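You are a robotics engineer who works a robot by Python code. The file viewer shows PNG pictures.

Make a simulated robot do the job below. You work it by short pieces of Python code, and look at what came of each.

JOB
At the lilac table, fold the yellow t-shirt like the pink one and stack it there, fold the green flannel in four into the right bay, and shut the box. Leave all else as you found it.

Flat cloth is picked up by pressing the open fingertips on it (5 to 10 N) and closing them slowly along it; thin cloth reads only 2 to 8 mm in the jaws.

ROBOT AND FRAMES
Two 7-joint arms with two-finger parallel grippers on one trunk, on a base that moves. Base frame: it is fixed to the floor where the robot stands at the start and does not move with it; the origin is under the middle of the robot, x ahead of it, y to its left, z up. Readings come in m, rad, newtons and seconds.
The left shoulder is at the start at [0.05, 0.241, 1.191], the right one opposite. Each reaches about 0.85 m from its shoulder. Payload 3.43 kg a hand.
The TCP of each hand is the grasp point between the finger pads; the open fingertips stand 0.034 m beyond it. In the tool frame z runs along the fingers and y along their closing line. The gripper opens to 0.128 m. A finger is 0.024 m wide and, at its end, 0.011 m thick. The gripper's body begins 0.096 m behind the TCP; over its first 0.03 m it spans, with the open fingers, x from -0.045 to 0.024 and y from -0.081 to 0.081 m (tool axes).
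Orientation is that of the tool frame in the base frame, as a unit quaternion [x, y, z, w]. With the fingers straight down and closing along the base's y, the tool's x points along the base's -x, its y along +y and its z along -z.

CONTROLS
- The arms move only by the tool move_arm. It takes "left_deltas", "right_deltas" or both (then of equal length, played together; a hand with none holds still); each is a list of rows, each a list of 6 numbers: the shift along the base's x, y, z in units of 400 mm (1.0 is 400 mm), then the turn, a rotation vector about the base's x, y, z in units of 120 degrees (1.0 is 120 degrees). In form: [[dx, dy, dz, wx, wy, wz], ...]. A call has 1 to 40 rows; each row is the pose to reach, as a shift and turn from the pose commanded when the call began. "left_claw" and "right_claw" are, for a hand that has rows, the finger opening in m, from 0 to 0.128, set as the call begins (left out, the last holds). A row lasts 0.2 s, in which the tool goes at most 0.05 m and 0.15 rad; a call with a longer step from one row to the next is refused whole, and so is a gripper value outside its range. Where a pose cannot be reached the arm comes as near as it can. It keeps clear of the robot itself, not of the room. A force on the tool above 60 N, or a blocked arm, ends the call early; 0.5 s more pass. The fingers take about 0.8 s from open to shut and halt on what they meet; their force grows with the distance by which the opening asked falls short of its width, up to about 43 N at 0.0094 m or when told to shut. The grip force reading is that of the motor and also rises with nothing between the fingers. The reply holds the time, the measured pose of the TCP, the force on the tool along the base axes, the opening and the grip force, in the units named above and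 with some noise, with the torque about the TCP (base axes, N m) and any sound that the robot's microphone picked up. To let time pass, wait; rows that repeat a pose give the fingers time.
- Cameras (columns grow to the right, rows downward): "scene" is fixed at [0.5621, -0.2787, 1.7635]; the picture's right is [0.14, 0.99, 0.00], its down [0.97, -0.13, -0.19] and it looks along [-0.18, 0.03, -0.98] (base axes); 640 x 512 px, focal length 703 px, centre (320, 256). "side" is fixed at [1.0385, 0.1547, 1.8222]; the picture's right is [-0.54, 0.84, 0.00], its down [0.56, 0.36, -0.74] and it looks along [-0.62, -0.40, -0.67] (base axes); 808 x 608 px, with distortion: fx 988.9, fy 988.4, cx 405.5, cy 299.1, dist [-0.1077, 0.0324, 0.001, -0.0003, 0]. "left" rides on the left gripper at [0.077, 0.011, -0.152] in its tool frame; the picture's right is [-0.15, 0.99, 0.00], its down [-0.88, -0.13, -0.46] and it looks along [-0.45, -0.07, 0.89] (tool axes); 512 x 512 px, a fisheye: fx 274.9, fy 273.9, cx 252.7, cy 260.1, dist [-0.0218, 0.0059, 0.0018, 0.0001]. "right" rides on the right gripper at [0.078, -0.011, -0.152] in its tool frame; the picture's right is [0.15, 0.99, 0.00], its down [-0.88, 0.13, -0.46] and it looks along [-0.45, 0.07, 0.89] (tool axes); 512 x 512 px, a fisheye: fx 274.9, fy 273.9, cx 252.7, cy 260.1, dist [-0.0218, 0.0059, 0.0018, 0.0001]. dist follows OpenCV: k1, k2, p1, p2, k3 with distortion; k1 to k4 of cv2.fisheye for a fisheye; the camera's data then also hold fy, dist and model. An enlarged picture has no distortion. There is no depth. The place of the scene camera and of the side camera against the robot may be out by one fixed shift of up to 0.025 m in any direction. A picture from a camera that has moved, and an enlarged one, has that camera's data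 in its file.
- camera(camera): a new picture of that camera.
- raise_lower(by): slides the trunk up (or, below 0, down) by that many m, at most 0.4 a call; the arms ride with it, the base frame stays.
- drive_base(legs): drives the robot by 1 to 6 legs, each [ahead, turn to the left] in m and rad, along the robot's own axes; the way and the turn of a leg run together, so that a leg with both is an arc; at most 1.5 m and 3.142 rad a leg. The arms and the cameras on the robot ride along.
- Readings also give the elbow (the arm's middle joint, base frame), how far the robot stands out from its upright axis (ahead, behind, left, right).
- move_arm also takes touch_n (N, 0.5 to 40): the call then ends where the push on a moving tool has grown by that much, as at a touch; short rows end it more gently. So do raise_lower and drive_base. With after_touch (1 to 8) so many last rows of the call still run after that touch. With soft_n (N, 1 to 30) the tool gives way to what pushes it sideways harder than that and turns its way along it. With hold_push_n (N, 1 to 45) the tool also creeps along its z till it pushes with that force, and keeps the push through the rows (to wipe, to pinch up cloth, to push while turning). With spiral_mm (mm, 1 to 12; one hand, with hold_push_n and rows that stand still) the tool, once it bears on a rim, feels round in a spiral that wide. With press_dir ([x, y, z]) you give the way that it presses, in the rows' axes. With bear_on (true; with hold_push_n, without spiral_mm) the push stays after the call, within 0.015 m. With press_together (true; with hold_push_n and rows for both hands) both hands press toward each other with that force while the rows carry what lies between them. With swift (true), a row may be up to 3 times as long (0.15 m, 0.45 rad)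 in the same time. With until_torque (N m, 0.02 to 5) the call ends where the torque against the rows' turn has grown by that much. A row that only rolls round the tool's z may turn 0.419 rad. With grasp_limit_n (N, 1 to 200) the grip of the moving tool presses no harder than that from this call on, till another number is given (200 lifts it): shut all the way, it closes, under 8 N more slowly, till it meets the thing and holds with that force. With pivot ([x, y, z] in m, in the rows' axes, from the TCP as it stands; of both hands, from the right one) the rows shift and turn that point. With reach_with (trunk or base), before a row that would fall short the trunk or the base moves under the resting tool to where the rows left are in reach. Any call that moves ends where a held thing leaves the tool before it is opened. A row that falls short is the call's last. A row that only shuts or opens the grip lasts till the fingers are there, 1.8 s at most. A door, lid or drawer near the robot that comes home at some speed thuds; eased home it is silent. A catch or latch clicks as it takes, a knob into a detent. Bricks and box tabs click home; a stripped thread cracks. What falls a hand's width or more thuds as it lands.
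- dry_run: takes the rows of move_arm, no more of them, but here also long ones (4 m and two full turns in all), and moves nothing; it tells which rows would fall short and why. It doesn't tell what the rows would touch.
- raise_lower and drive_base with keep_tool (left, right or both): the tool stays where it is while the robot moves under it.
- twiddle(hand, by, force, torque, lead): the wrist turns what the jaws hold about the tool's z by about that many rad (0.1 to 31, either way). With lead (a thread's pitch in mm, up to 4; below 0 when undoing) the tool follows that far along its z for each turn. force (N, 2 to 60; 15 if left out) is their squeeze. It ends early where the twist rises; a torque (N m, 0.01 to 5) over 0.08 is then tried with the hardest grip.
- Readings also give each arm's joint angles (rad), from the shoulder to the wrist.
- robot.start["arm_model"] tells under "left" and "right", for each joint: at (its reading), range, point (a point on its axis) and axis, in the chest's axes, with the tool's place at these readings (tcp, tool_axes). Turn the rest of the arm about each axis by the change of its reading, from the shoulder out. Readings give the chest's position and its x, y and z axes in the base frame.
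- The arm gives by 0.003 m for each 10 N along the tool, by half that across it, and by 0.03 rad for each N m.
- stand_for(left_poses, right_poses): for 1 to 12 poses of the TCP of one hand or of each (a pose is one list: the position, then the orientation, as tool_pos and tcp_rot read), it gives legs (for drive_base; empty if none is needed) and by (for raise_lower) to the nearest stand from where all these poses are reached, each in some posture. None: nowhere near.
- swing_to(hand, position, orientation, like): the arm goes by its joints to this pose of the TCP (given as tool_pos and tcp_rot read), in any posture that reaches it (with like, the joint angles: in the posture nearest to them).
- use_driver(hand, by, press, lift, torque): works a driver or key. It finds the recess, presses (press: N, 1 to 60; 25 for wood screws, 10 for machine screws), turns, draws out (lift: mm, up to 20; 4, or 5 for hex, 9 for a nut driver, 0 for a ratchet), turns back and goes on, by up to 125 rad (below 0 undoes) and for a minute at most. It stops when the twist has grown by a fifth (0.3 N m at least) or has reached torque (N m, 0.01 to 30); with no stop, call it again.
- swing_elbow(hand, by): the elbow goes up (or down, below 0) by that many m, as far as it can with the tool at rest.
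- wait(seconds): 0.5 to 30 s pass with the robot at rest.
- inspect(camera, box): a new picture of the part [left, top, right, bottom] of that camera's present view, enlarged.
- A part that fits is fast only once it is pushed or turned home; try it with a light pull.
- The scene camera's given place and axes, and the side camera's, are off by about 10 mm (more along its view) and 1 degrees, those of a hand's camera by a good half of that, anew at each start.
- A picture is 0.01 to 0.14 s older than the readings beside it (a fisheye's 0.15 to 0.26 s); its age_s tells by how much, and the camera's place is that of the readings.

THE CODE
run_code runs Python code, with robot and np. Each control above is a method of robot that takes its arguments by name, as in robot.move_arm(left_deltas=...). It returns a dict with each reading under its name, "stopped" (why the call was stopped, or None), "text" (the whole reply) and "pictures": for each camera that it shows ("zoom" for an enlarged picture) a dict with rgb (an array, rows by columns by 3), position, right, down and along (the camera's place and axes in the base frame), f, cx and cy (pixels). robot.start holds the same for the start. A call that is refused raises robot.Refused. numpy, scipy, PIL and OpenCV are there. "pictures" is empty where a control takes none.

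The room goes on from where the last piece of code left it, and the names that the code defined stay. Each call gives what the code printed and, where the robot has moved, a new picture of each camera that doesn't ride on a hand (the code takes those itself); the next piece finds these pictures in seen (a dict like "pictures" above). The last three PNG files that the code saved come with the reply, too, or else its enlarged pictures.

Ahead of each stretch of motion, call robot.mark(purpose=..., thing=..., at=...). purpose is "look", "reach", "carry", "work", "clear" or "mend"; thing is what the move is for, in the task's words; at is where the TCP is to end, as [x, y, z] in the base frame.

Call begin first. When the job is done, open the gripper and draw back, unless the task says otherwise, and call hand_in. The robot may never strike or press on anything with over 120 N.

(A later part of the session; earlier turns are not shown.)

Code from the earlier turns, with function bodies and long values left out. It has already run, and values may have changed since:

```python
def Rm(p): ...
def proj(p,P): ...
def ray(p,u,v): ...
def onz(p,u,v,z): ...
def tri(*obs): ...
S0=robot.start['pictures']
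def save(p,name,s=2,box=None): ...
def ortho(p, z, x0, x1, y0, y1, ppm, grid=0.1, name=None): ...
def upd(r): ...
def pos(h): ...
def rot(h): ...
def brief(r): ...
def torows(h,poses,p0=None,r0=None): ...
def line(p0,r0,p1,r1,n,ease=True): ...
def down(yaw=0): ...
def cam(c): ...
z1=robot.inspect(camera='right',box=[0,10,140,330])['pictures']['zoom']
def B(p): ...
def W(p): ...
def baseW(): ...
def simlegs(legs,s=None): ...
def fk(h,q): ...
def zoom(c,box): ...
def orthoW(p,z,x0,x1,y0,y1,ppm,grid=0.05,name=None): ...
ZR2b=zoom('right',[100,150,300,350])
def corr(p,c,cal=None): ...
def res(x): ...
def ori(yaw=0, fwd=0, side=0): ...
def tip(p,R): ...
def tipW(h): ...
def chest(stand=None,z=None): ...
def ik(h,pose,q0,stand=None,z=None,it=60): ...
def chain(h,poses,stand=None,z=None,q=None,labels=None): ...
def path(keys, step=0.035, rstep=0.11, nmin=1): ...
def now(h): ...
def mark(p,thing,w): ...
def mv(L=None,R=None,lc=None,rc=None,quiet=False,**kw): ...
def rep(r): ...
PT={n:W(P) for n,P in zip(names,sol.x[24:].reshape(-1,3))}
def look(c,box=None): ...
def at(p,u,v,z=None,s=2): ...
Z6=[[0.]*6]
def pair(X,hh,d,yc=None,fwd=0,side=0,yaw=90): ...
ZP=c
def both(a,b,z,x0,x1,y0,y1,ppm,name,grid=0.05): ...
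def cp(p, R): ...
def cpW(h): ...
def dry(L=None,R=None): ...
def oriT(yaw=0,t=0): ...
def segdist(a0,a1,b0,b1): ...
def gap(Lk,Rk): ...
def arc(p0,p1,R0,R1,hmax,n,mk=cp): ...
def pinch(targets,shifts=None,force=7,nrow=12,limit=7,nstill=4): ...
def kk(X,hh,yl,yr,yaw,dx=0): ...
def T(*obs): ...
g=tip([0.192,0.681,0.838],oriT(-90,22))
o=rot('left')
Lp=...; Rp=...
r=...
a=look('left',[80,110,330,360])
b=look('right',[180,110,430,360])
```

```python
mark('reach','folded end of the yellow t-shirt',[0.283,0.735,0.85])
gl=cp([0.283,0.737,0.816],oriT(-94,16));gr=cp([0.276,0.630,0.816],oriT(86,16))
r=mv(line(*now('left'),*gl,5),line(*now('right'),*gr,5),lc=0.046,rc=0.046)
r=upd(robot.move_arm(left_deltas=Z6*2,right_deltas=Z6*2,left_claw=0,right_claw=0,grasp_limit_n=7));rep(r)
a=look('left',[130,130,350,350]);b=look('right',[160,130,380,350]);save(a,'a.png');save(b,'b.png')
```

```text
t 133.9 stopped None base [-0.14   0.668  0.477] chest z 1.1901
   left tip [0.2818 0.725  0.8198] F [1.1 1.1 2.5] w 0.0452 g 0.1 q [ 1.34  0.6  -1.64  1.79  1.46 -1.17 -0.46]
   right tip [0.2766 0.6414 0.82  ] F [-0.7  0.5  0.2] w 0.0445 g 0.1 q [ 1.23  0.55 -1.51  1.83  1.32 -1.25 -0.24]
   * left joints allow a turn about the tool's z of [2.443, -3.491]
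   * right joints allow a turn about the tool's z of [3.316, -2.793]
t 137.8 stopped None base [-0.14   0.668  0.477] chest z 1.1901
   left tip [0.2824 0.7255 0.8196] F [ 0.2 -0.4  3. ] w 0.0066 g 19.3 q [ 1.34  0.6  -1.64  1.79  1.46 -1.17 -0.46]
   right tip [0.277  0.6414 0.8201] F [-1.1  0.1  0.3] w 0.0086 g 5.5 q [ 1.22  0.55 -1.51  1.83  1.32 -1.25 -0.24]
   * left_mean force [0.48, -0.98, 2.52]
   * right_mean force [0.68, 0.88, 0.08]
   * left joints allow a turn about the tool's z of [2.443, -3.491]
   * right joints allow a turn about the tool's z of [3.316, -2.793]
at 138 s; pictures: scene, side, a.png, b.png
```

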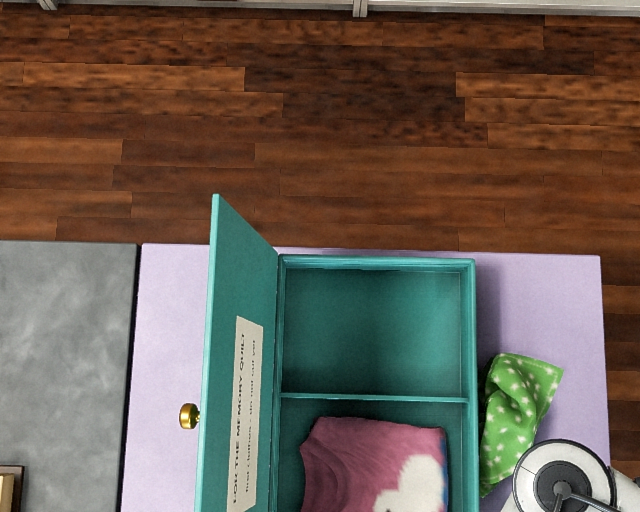

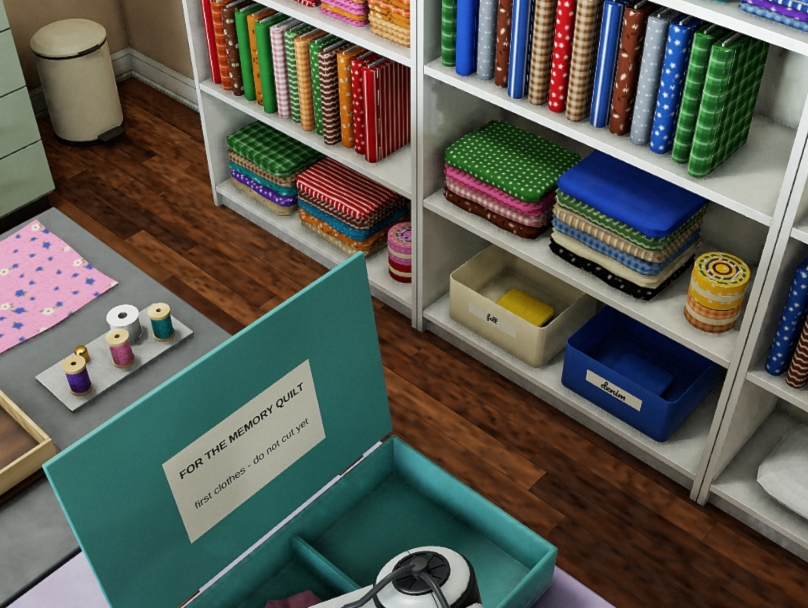

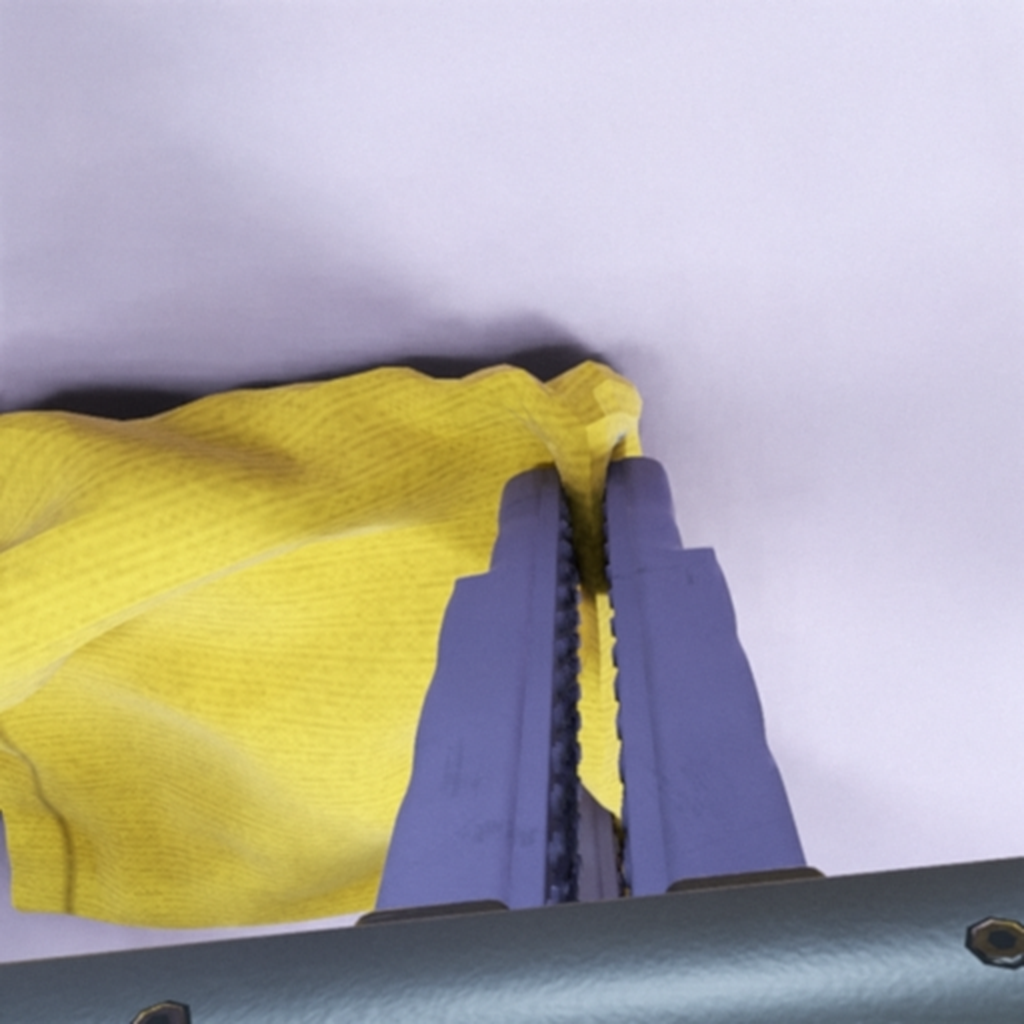

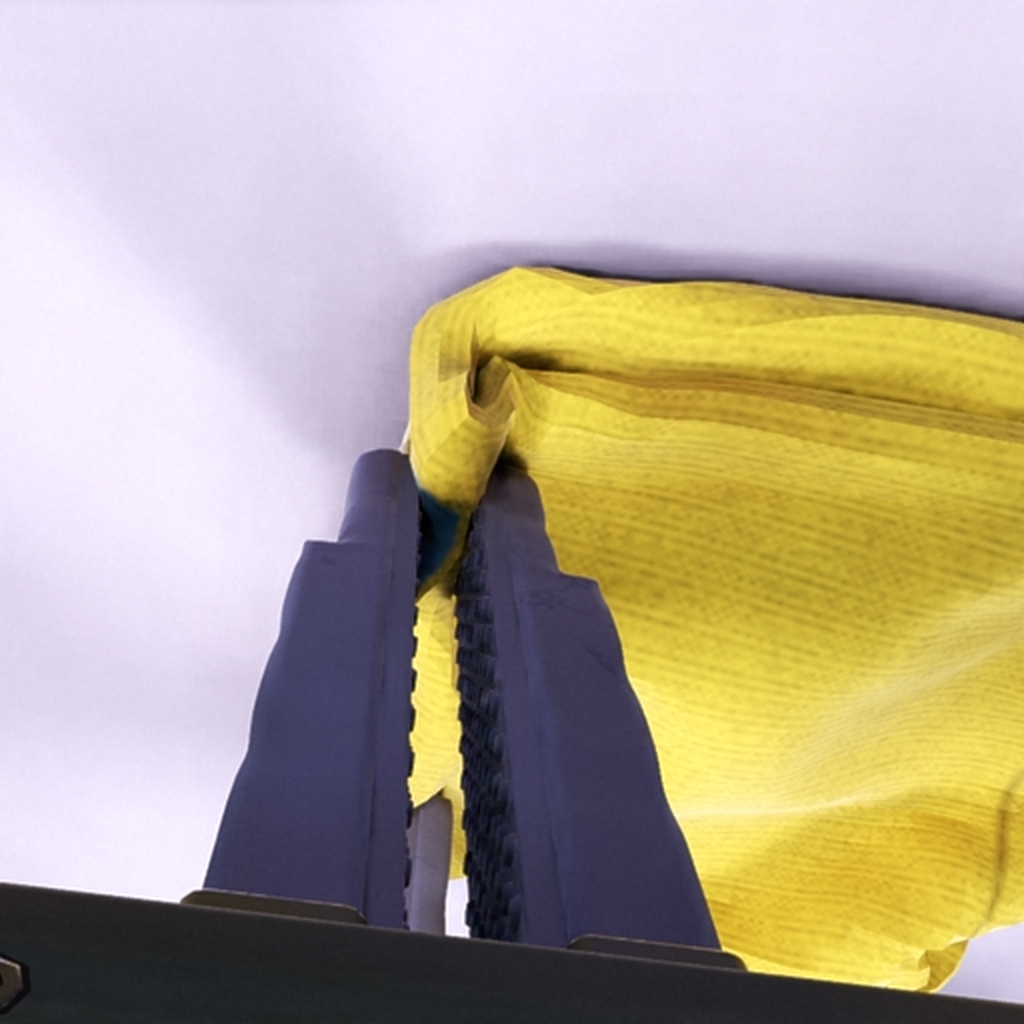

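```python
mark('carry','folded yellow t-shirt',[0.21,0.735,1.125])
def k2(X,z,yl=0.737,yr=0.630,dx=0.0,fw=0,yaw=0): return (cp([X+dx,yl,z],ori(-90+yaw,fw,-16)),cp([X-dx,yr,z],ori(90+yaw,fw,16)))
ks=[(now('left'),now('right')),k2(0.279,0.826,dx=0.003,yaw=-4),k2(0.272,0.86,dx=0.003,yaw=-3),k2(0.245,0.93,dx=0.002,yaw=-2),k2(0.215,1.0,dx=0.001,yaw=-1),k2(0.21,1.06),k2(0.21,1.085),k2(0.21,1.09)]
Lp,Rp=path(ks,0.022)
if dry(Lp,Rp): r=mv(Lp,Rp,lc=0,rc=0,grasp_limit_n=30)
a=look('left',[180,110,330,260]);b=look('right',[180,110,330,260]);save(a,'a.png');save(b,'b.png')
```

```text
dry: every row is in reach
t 142.1 stopped None base [-0.14   0.668  0.477] chest z 1.1896
   left tip [0.2099 0.7255 1.0921] F [0.4 0.8 1.1] w 0.0059 g 27.3 q [ 1.82  0.64 -1.3   2.    1.98 -1.58 -0.13]
   right tip [0.2098 0.6415 1.093 ] F [ 1.4 -0.4 -1.7] w 0.0062 g 38.1 q [ 1.7   0.52 -1.16  1.97  1.89 -1.68 -0.02]
   * left joints allow a turn about the tool's z of [2.967, -3.84]
   * right joints allow a turn about the tool's z of [3.142, -2.967]
at 144 s; pictures: scene, side, a.png, b.png
```

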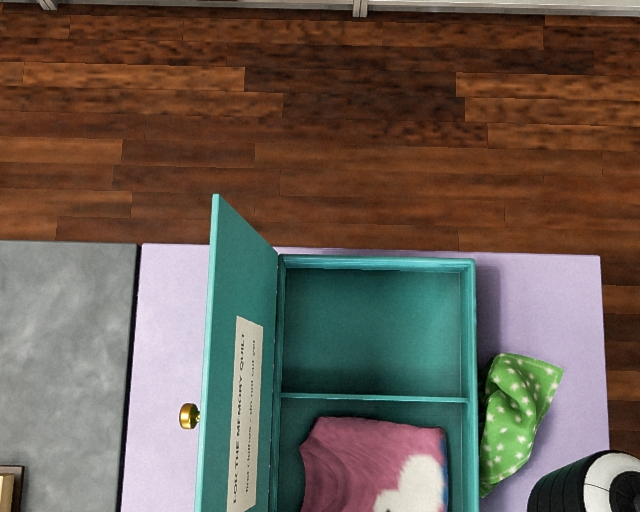

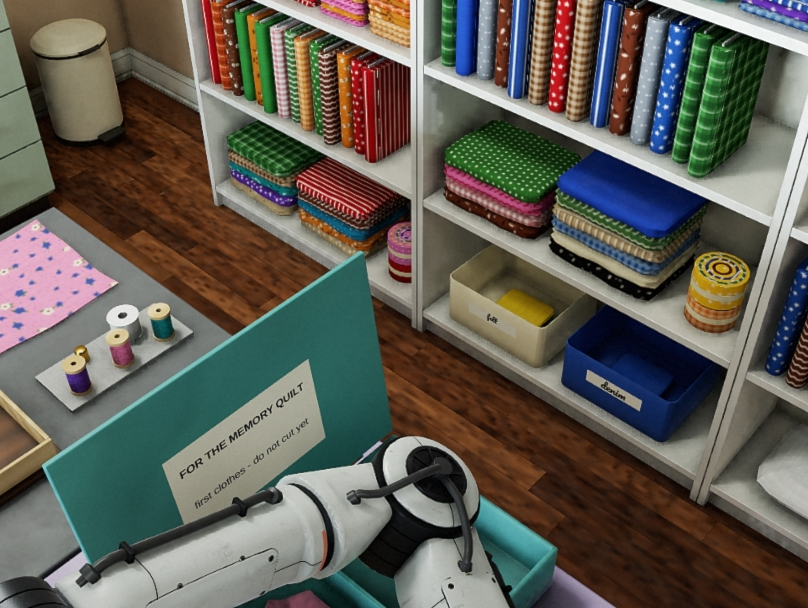

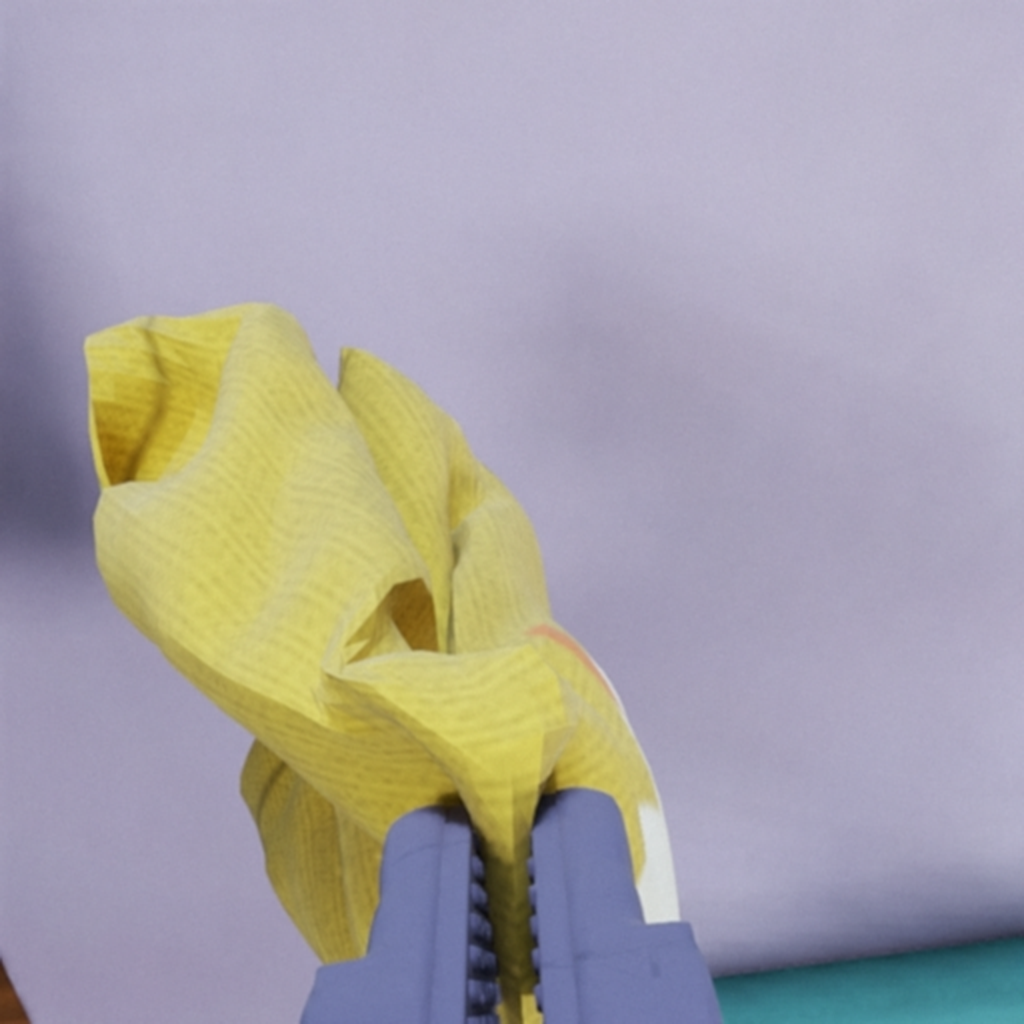

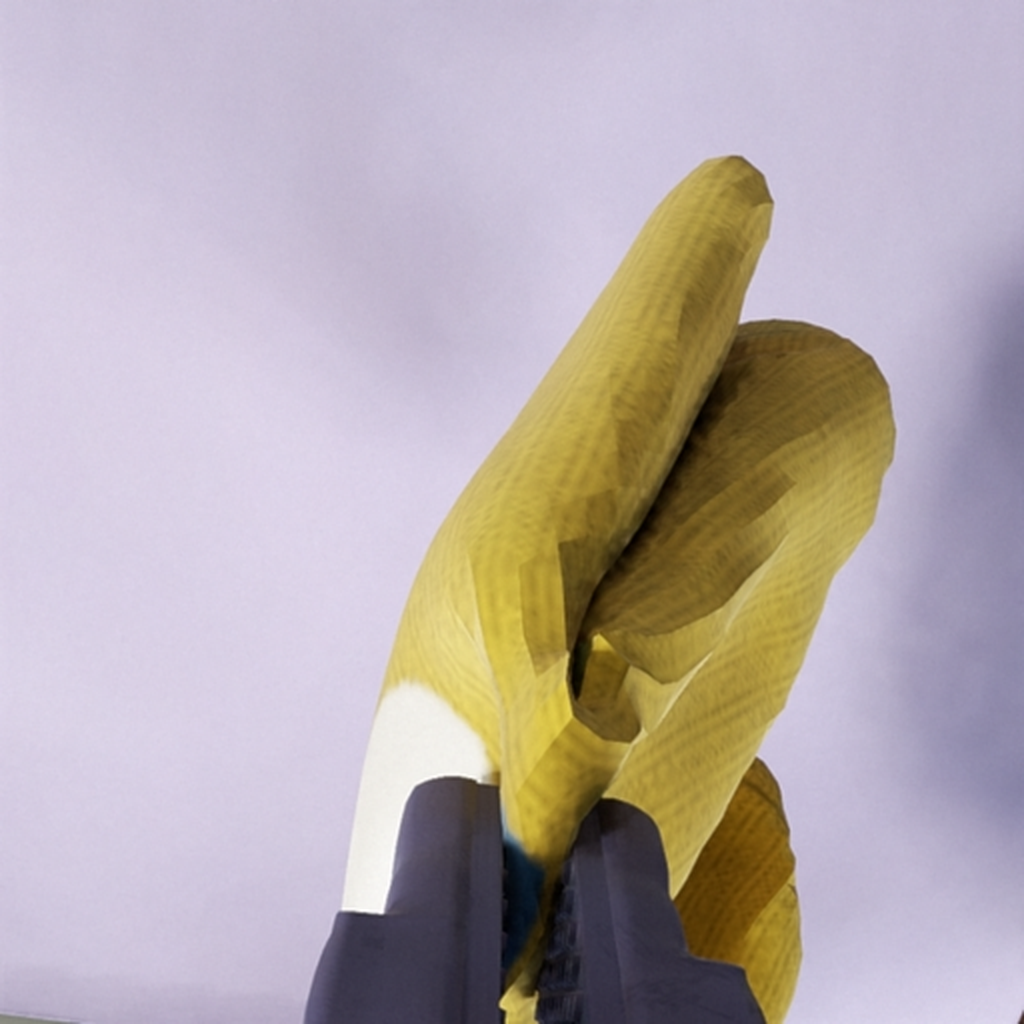

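```python
for z in (0.90,0.93):
    print(z,'L upper',at(a,345,348,z),'L lower',at(a,260,303,z),at(a,87,345,z),'R upper',at(b,735,157,z),'R lower',at(b,790,320,z),at(b,893,430,z))
print(baseW(),simlegs([[-0.27,1.0],[-0.27,-1.008],[0.42,0]]))
zp=look('right',[0,60,200,300]);save(zp,'a.png')
print('pink corners (ZP)',[np.round(at(ZP,u,v,0.818),3) for u,v in [(662,346),(640,428),(673,600),(707,657),(913,683),(908,420)]])
print('divider top',[np.round(at(ZP,u,v,z),3) for z in(0.85,0.86) for u,v in [(520,213),(920,297)]])
print(T((ZP,520,213),(corr(S0['scene'],'scene'),563,791)),T((ZP,640,428),(corr(S0['scene'],'scene'),599,891)),T((ZP,640,428),(corr(ZR2b,'right'),600,841)),T((ZP,673,600),(corr(ZR2b,'right'),743,852)))
print('back-left rim',T((ZP,590,670),(corr(z1,'right'),200,694)),'front-left rim',T((ZP,940,735),(corr(ZR2b,'right'),902,603)))
```

```text
0.9 L upper [0.1814 0.7254 0.9   ] L lower [0.1654 0.7372 0.9   ] [0.1268 0.7341 0.9   ] R upper [0.1798 0.6065 0.9   ] R lower [0.1616 0.635  0.9   ] [0.1339 0.6542 0.9   ]
0.93 L upper [0.1845 0.7363 0.93  ] L lower [0.1699 0.7471 0.93  ] [0.1345 0.7443 0.93  ] R upper [0.1834 0.5995 0.93  ] R lower [0.1667 0.6255 0.93  ] [0.1414 0.6431 0.93  ]
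[-0.1402  0.6683  0.4772] [(np.float64(-0.366), np.float64(0.542), np.float64(57.8)), (np.float64(-0.593), np.float64(0.417), np.float64(0.0)), (np.float64(-0.173), np.float64(0.417), np.float64(0.0))]
pink corners (ZP) [array([0.396, 0.237, 0.818]), array([0.421, 0.279, 0.818]), array([0.418, 0.373, 0.818]), array([0.397, 0.406, 0.818]), array([0.227, 0.4  , 0.818]), array([0.229, 0.249, 0.818])]
divider top [array([0.449, 0.21 , 0.85 ]), array([0.21, 0.21, 0.85]), array([0.441, 0.216, 0.86 ]), array([0.207, 0.216, 0.86 ])]
(array([0.4464, 0.2121, 0.853 ]), [0.0001, 0.0001]) (array([0.4223, 0.2768, 0.8144]), [0.001, 0.001]) (array([0.4213, 0.2786, 0.8168]), [0.0001, 0.0001]) (array([0.4219, 0.3716, 0.8117]), [0.0, 0.0])
back-left rim (array([0.4533, 0.4357, 0.871 ]), [0.0004, 0.0004]) front-left rim (array([0.1936, 0.4368, 0.868 ]), [0.0037, 0.0037])
at 144 s; pictures: a.png
```

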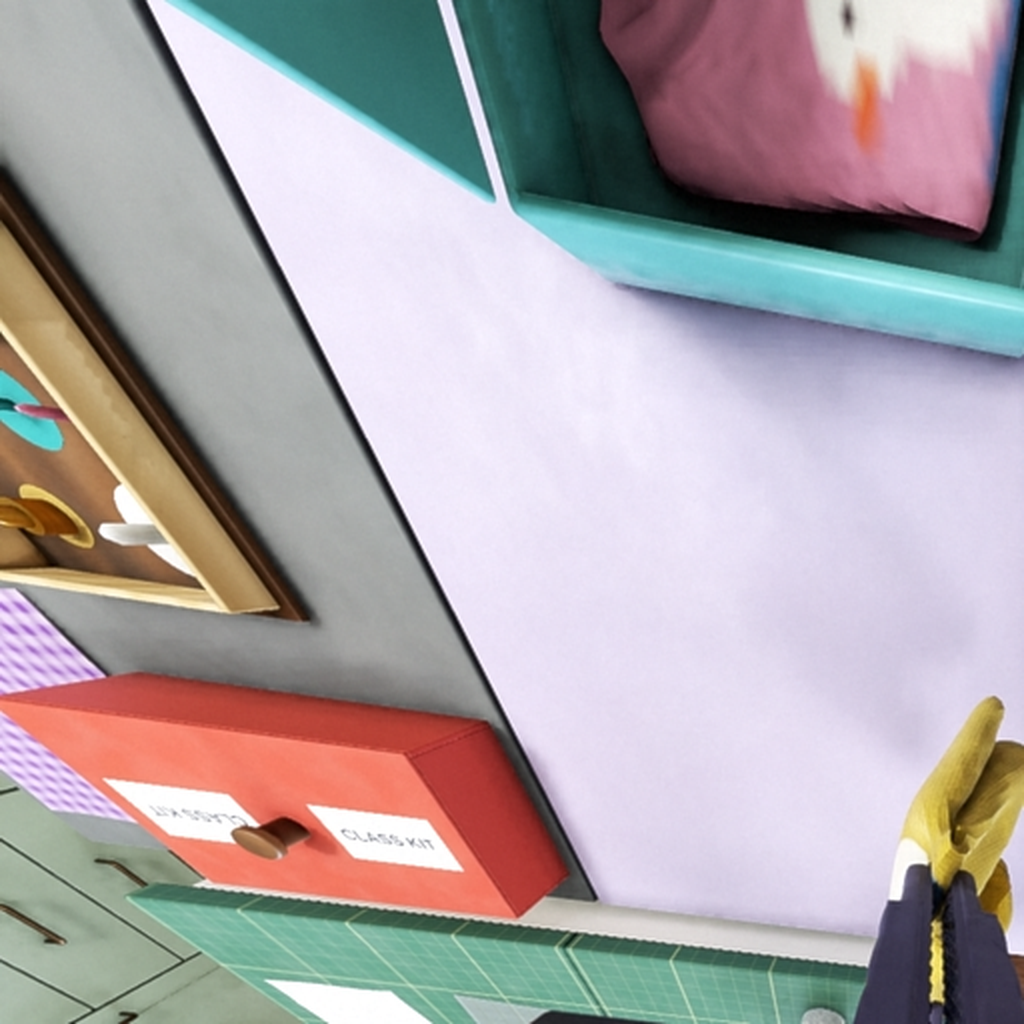

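```python
mark('carry','folded yellow t-shirt',[0.177,0.485,1.125])
r=upd(robot.drive_base(legs=[[-0.27,1.0],[-0.27,-1.008],[0.42,0]]));rep(r)
a=look('left',[180,110,330,260]);b=look('right',[180,110,330,260]);save(a,'a.png');save(b,'b.png');FR1=look('right',[150,0,400,200]);save(FR1,'c.png')
```

```text
t 151.2 stopped None base [-0.168  0.406 -2.617] chest z 1.1896
   left tip [0.1863 0.447  1.0917] F [0.1 2.1 1.2] w 0.0055 g 25.8 q [ 1.82  0.64 -1.3   2.    1.98 -1.58 -0.13]
   right tip [0.1822 0.3638 1.0921] F [-0.3 -0.6  0.3] w 0.0062 g 26.8 q [ 1.7   0.52 -1.16  1.97  1.88 -1.68 -0.02]
at 154 s; pictures: scene, side, a.png, b.png, c.png
```

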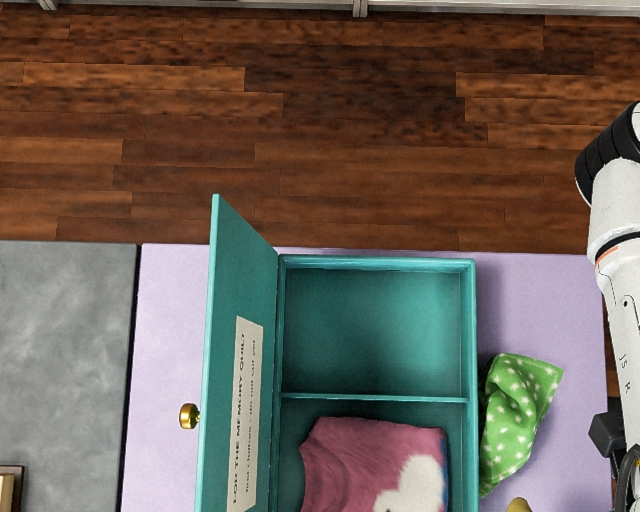

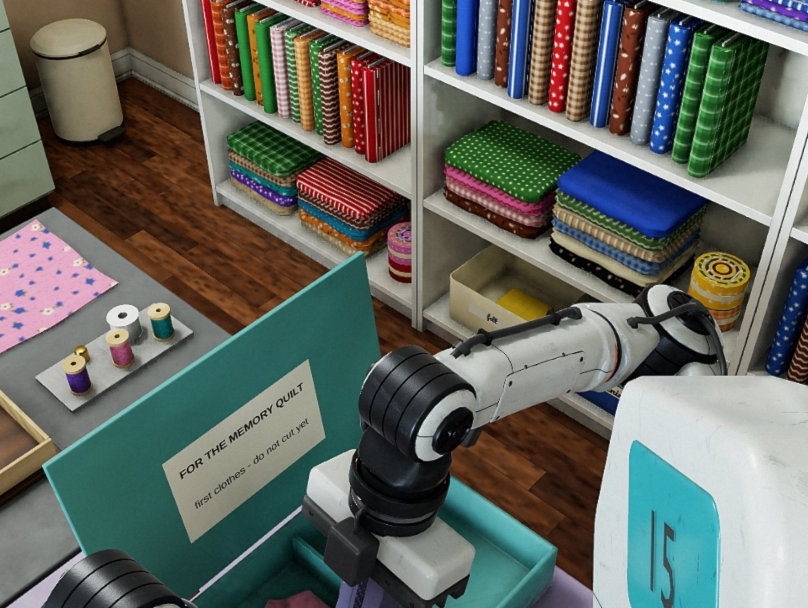

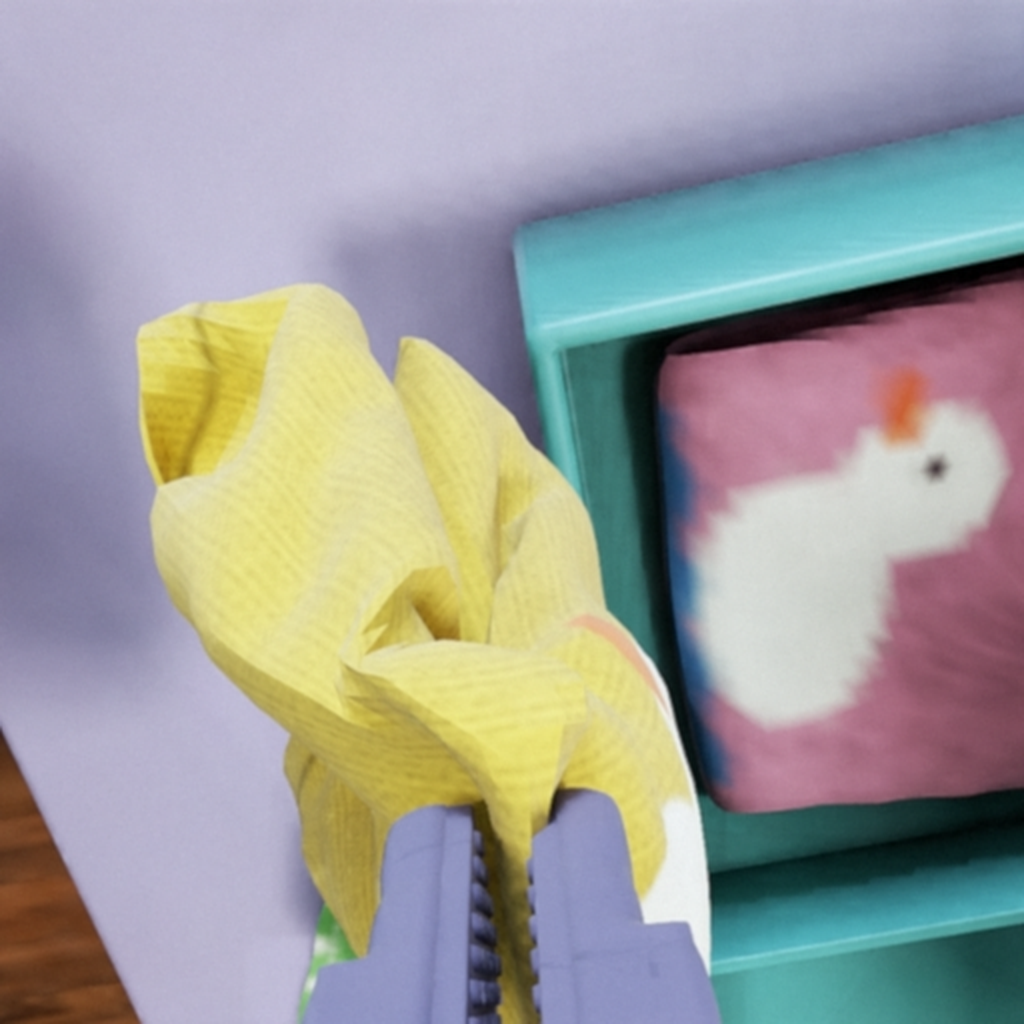

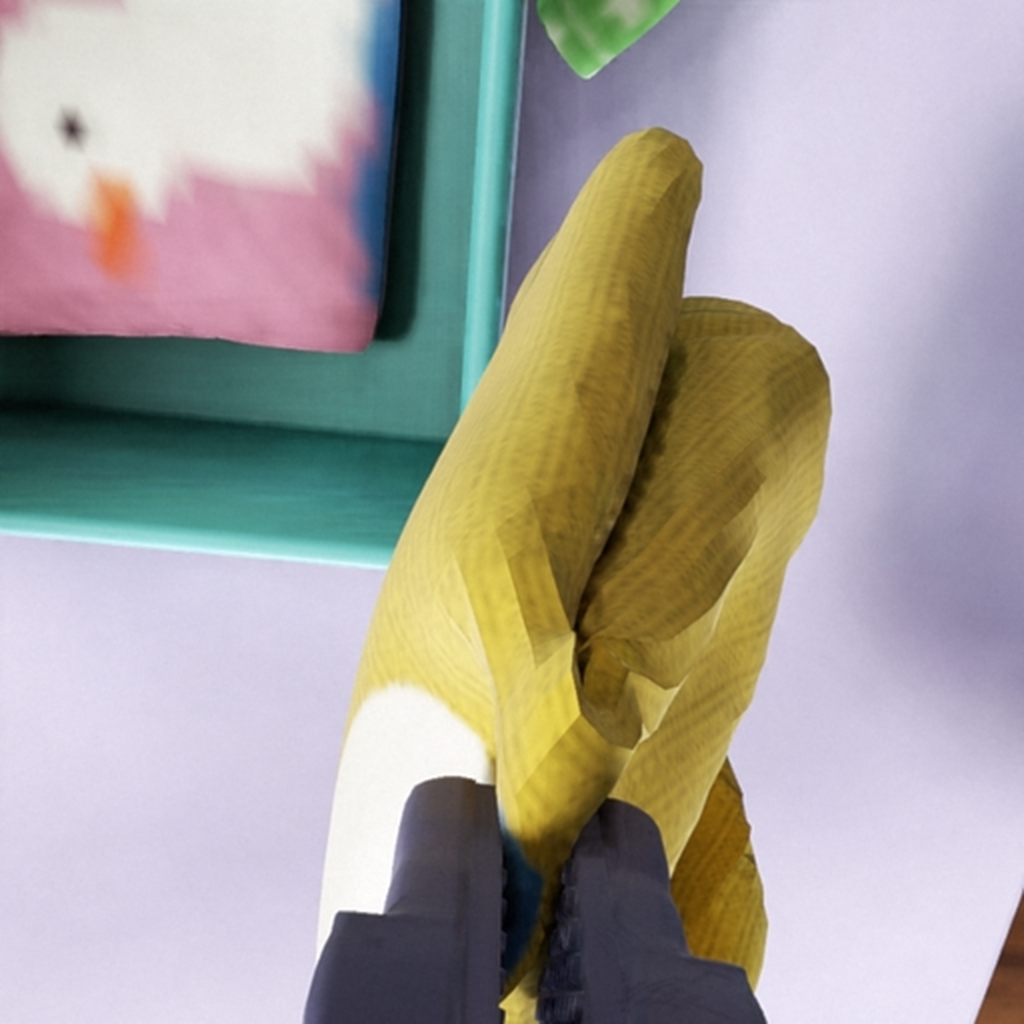

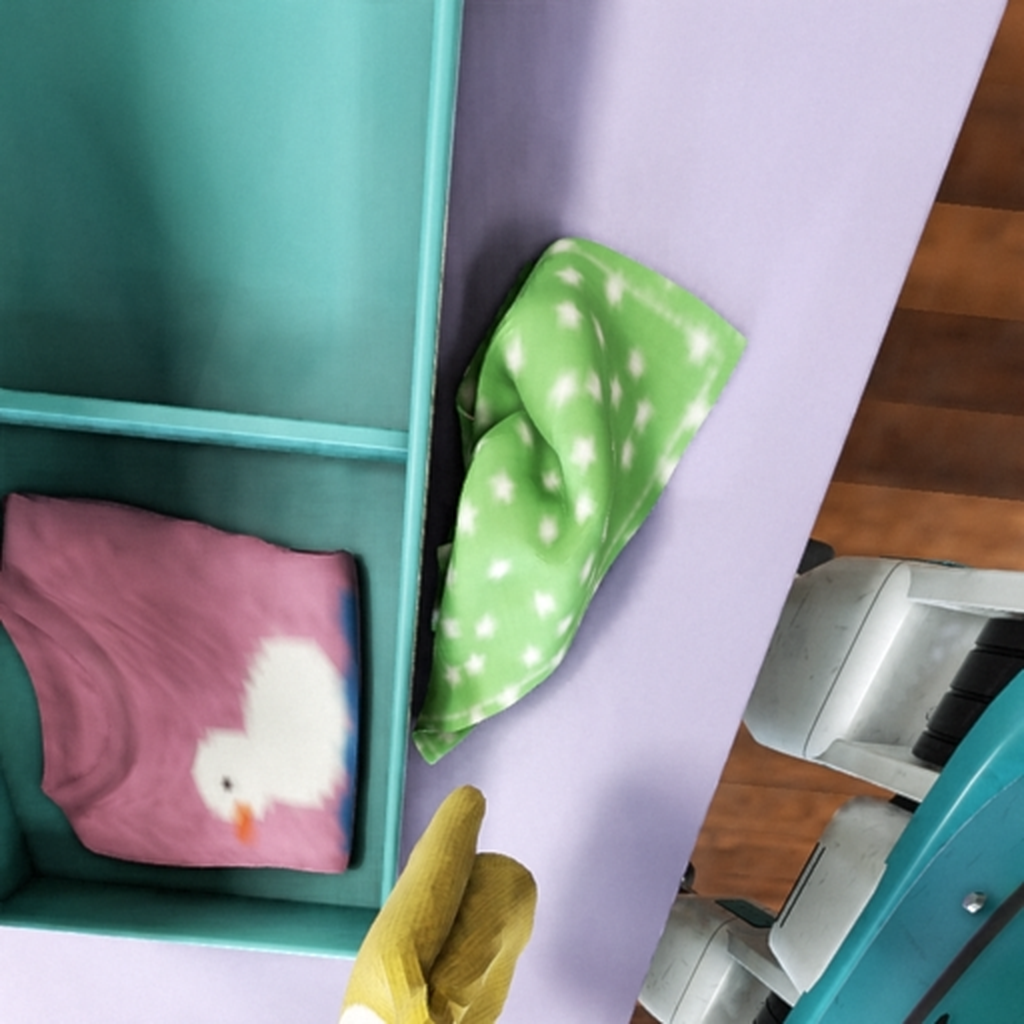

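```python
print('eye check',at(a,935,467,0.819),at(b,72,127,0.819),PT['peye'])
def k3(X,z,yc,fw,d=0.042,dz=0.0): return (tip([X,yc+d,z-dz],ori(-90,fw,-16)),tip([X,yc-d,z+dz],ori(90,fw,16)))
mark('carry','folded yellow t-shirt',[0.425,0.375,1.11])
ks=[(now('left'),now('right')),k3(0.195,1.094,0.40,1),k3(0.25,1.098,0.37,8),k3(0.34,1.098,0.342,19),k3(0.41,1.088,0.333,26,dz=0.001),k3(0.435,1.076,0.332,28,dz=0.001),k3(0.44,1.07,0.332,28,dz=0.001)]
Lp,Rp=path(ks,0.024,0.06)
rest=[k3(0.44,1.02,0.332,28),k3(0.35,0.94,0.328,26),k3(0.25,0.845,0.324,20)]
if dry(Lp+[k[0] for k in rest],Rp+[k[1] for k in rest]): r=mv(Lp,Rp)
a=look('left',[170,110,340,280]);b=look('right',[170,110,340,280]);save(a,'a.png');save(b,'b.png')
save(zoom('scene',[180,380,400,512]),'c.png',2)
```

```text
eye check [0.3026 0.3549 0.819 ] [0.3024 0.3567 0.819 ] [0.3022 0.3548 0.819 ]
dry: every row is in reach
t 158.0 stopped None base [-0.168  0.406 -2.617] chest z 1.19
   left tip [0.4386 0.374  1.0704] F [1.1 0.1 1.2] w 0.0055 g 25.0 q [ 1.78  0.31 -1.51  1.46  1.38 -1.29 -0.26]
   right tip [0.4388 0.2899 1.0725] F [ 0.2 -1.8 -0.9] w 0.0062 g 26.1 q [ 1.59  0.57 -1.25  1.57  1.34 -1.4  -0.56]
   * left joints allow a turn about the tool's z of [2.618, -3.316]
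   * right joints allow a turn about the tool's z of [3.665, -2.443]
at 159 s; pictures: scene, side, a.png, b.png, c.png
```

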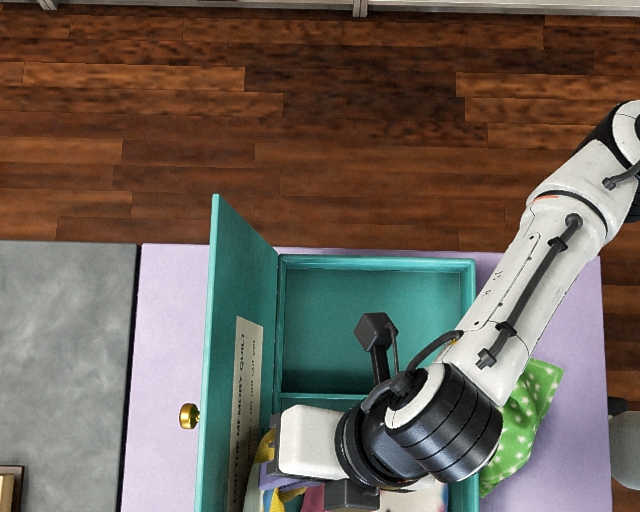

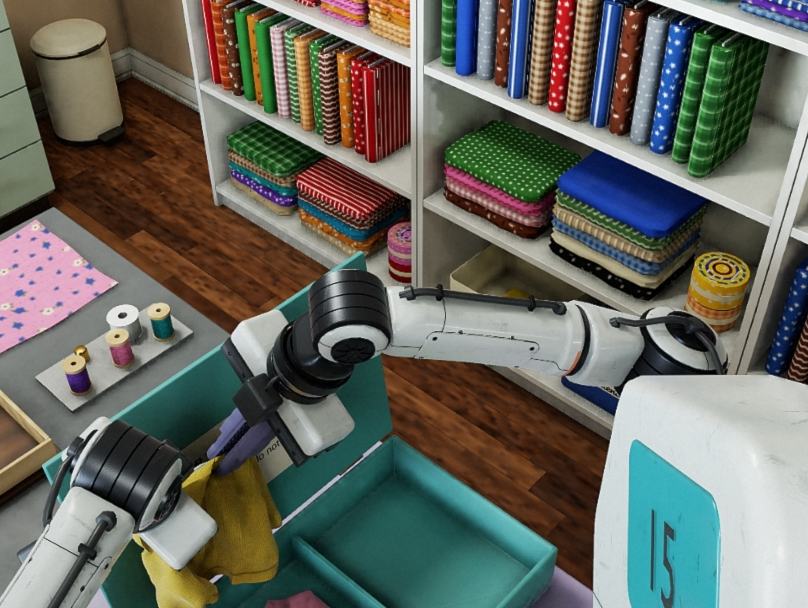

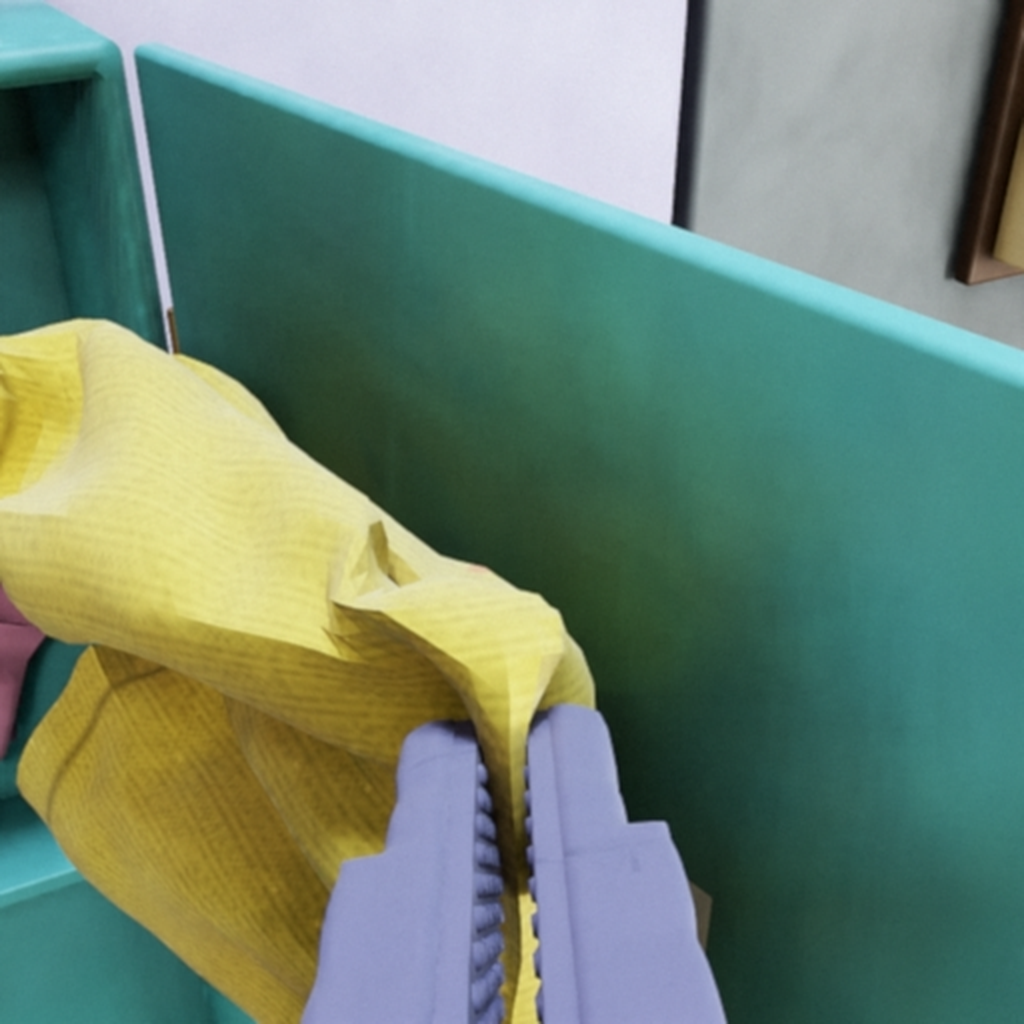

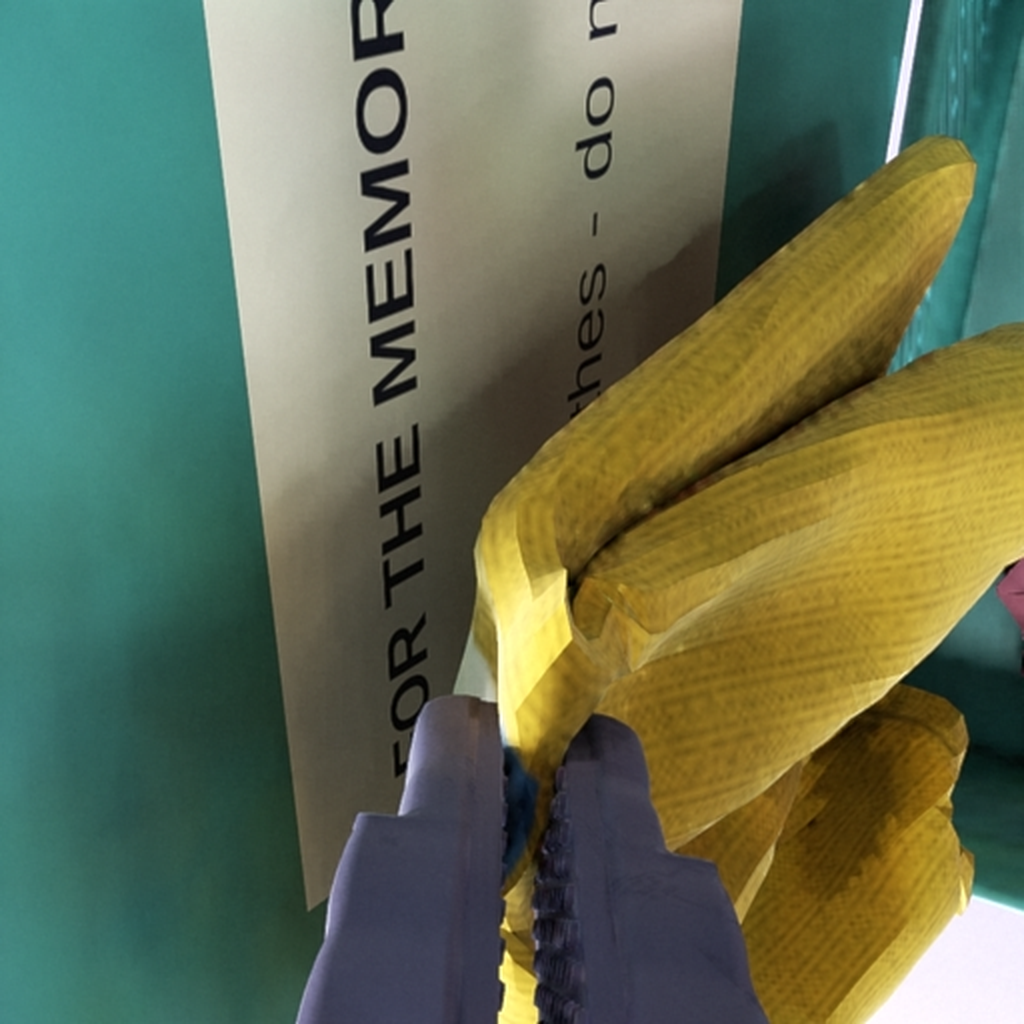

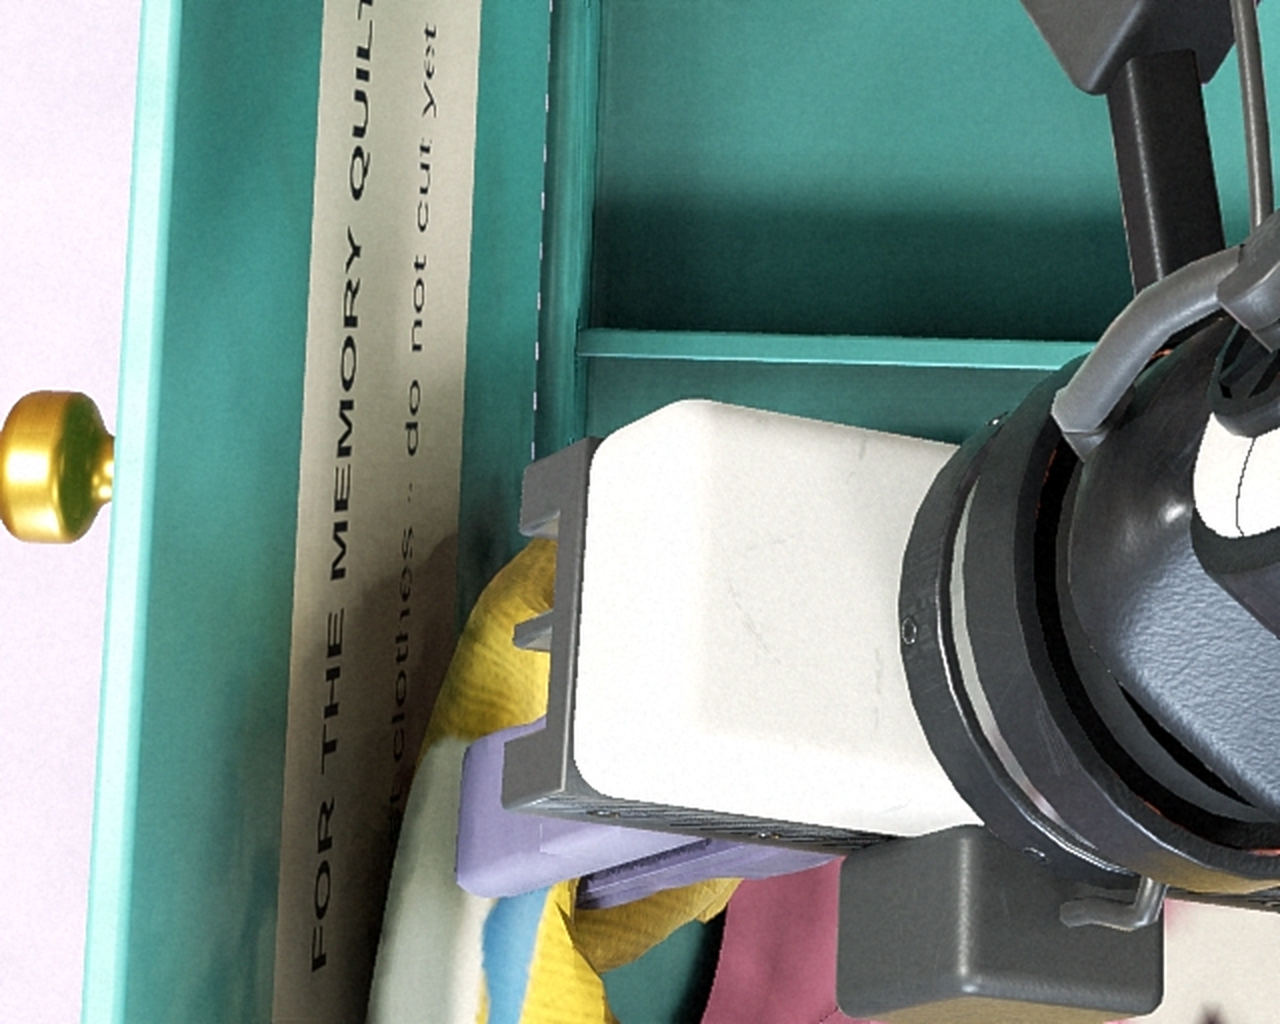

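```python
for z in (0.885,0.905):
    print(z,'L upper',at(a,178,355,z),'L lower',at(a,95,320,z),'R upper',at(b,950,138,z),at(b,975,170,z),'R lower',at(b,1000,325,z))
zs=corr(zoom('side',[120,440,320,608]),'side');save(zs,'a.png',1.5)
a=look('left',[110,90,310,290]);b=look('right',[220,90,420,290]);save(a,'b.png');save(b,'c.png')
```

```text
0.885 L upper [0.4533 0.3751 0.885 ] L lower [0.4355 0.3861 0.885 ] R upper [0.4428 0.2453 0.885 ] [0.4365 0.2505 0.885 ] R lower [0.4245 0.2796 0.885 ]
0.905 L upper [0.4474 0.3825 0.905 ] L lower [0.4306 0.3928 0.905 ] R upper [0.4379 0.2412 0.905 ] [0.432  0.2461 0.905 ] R lower [0.4207 0.2734 0.905 ]
at 159 s; pictures: a.png, b.png, c.png
```

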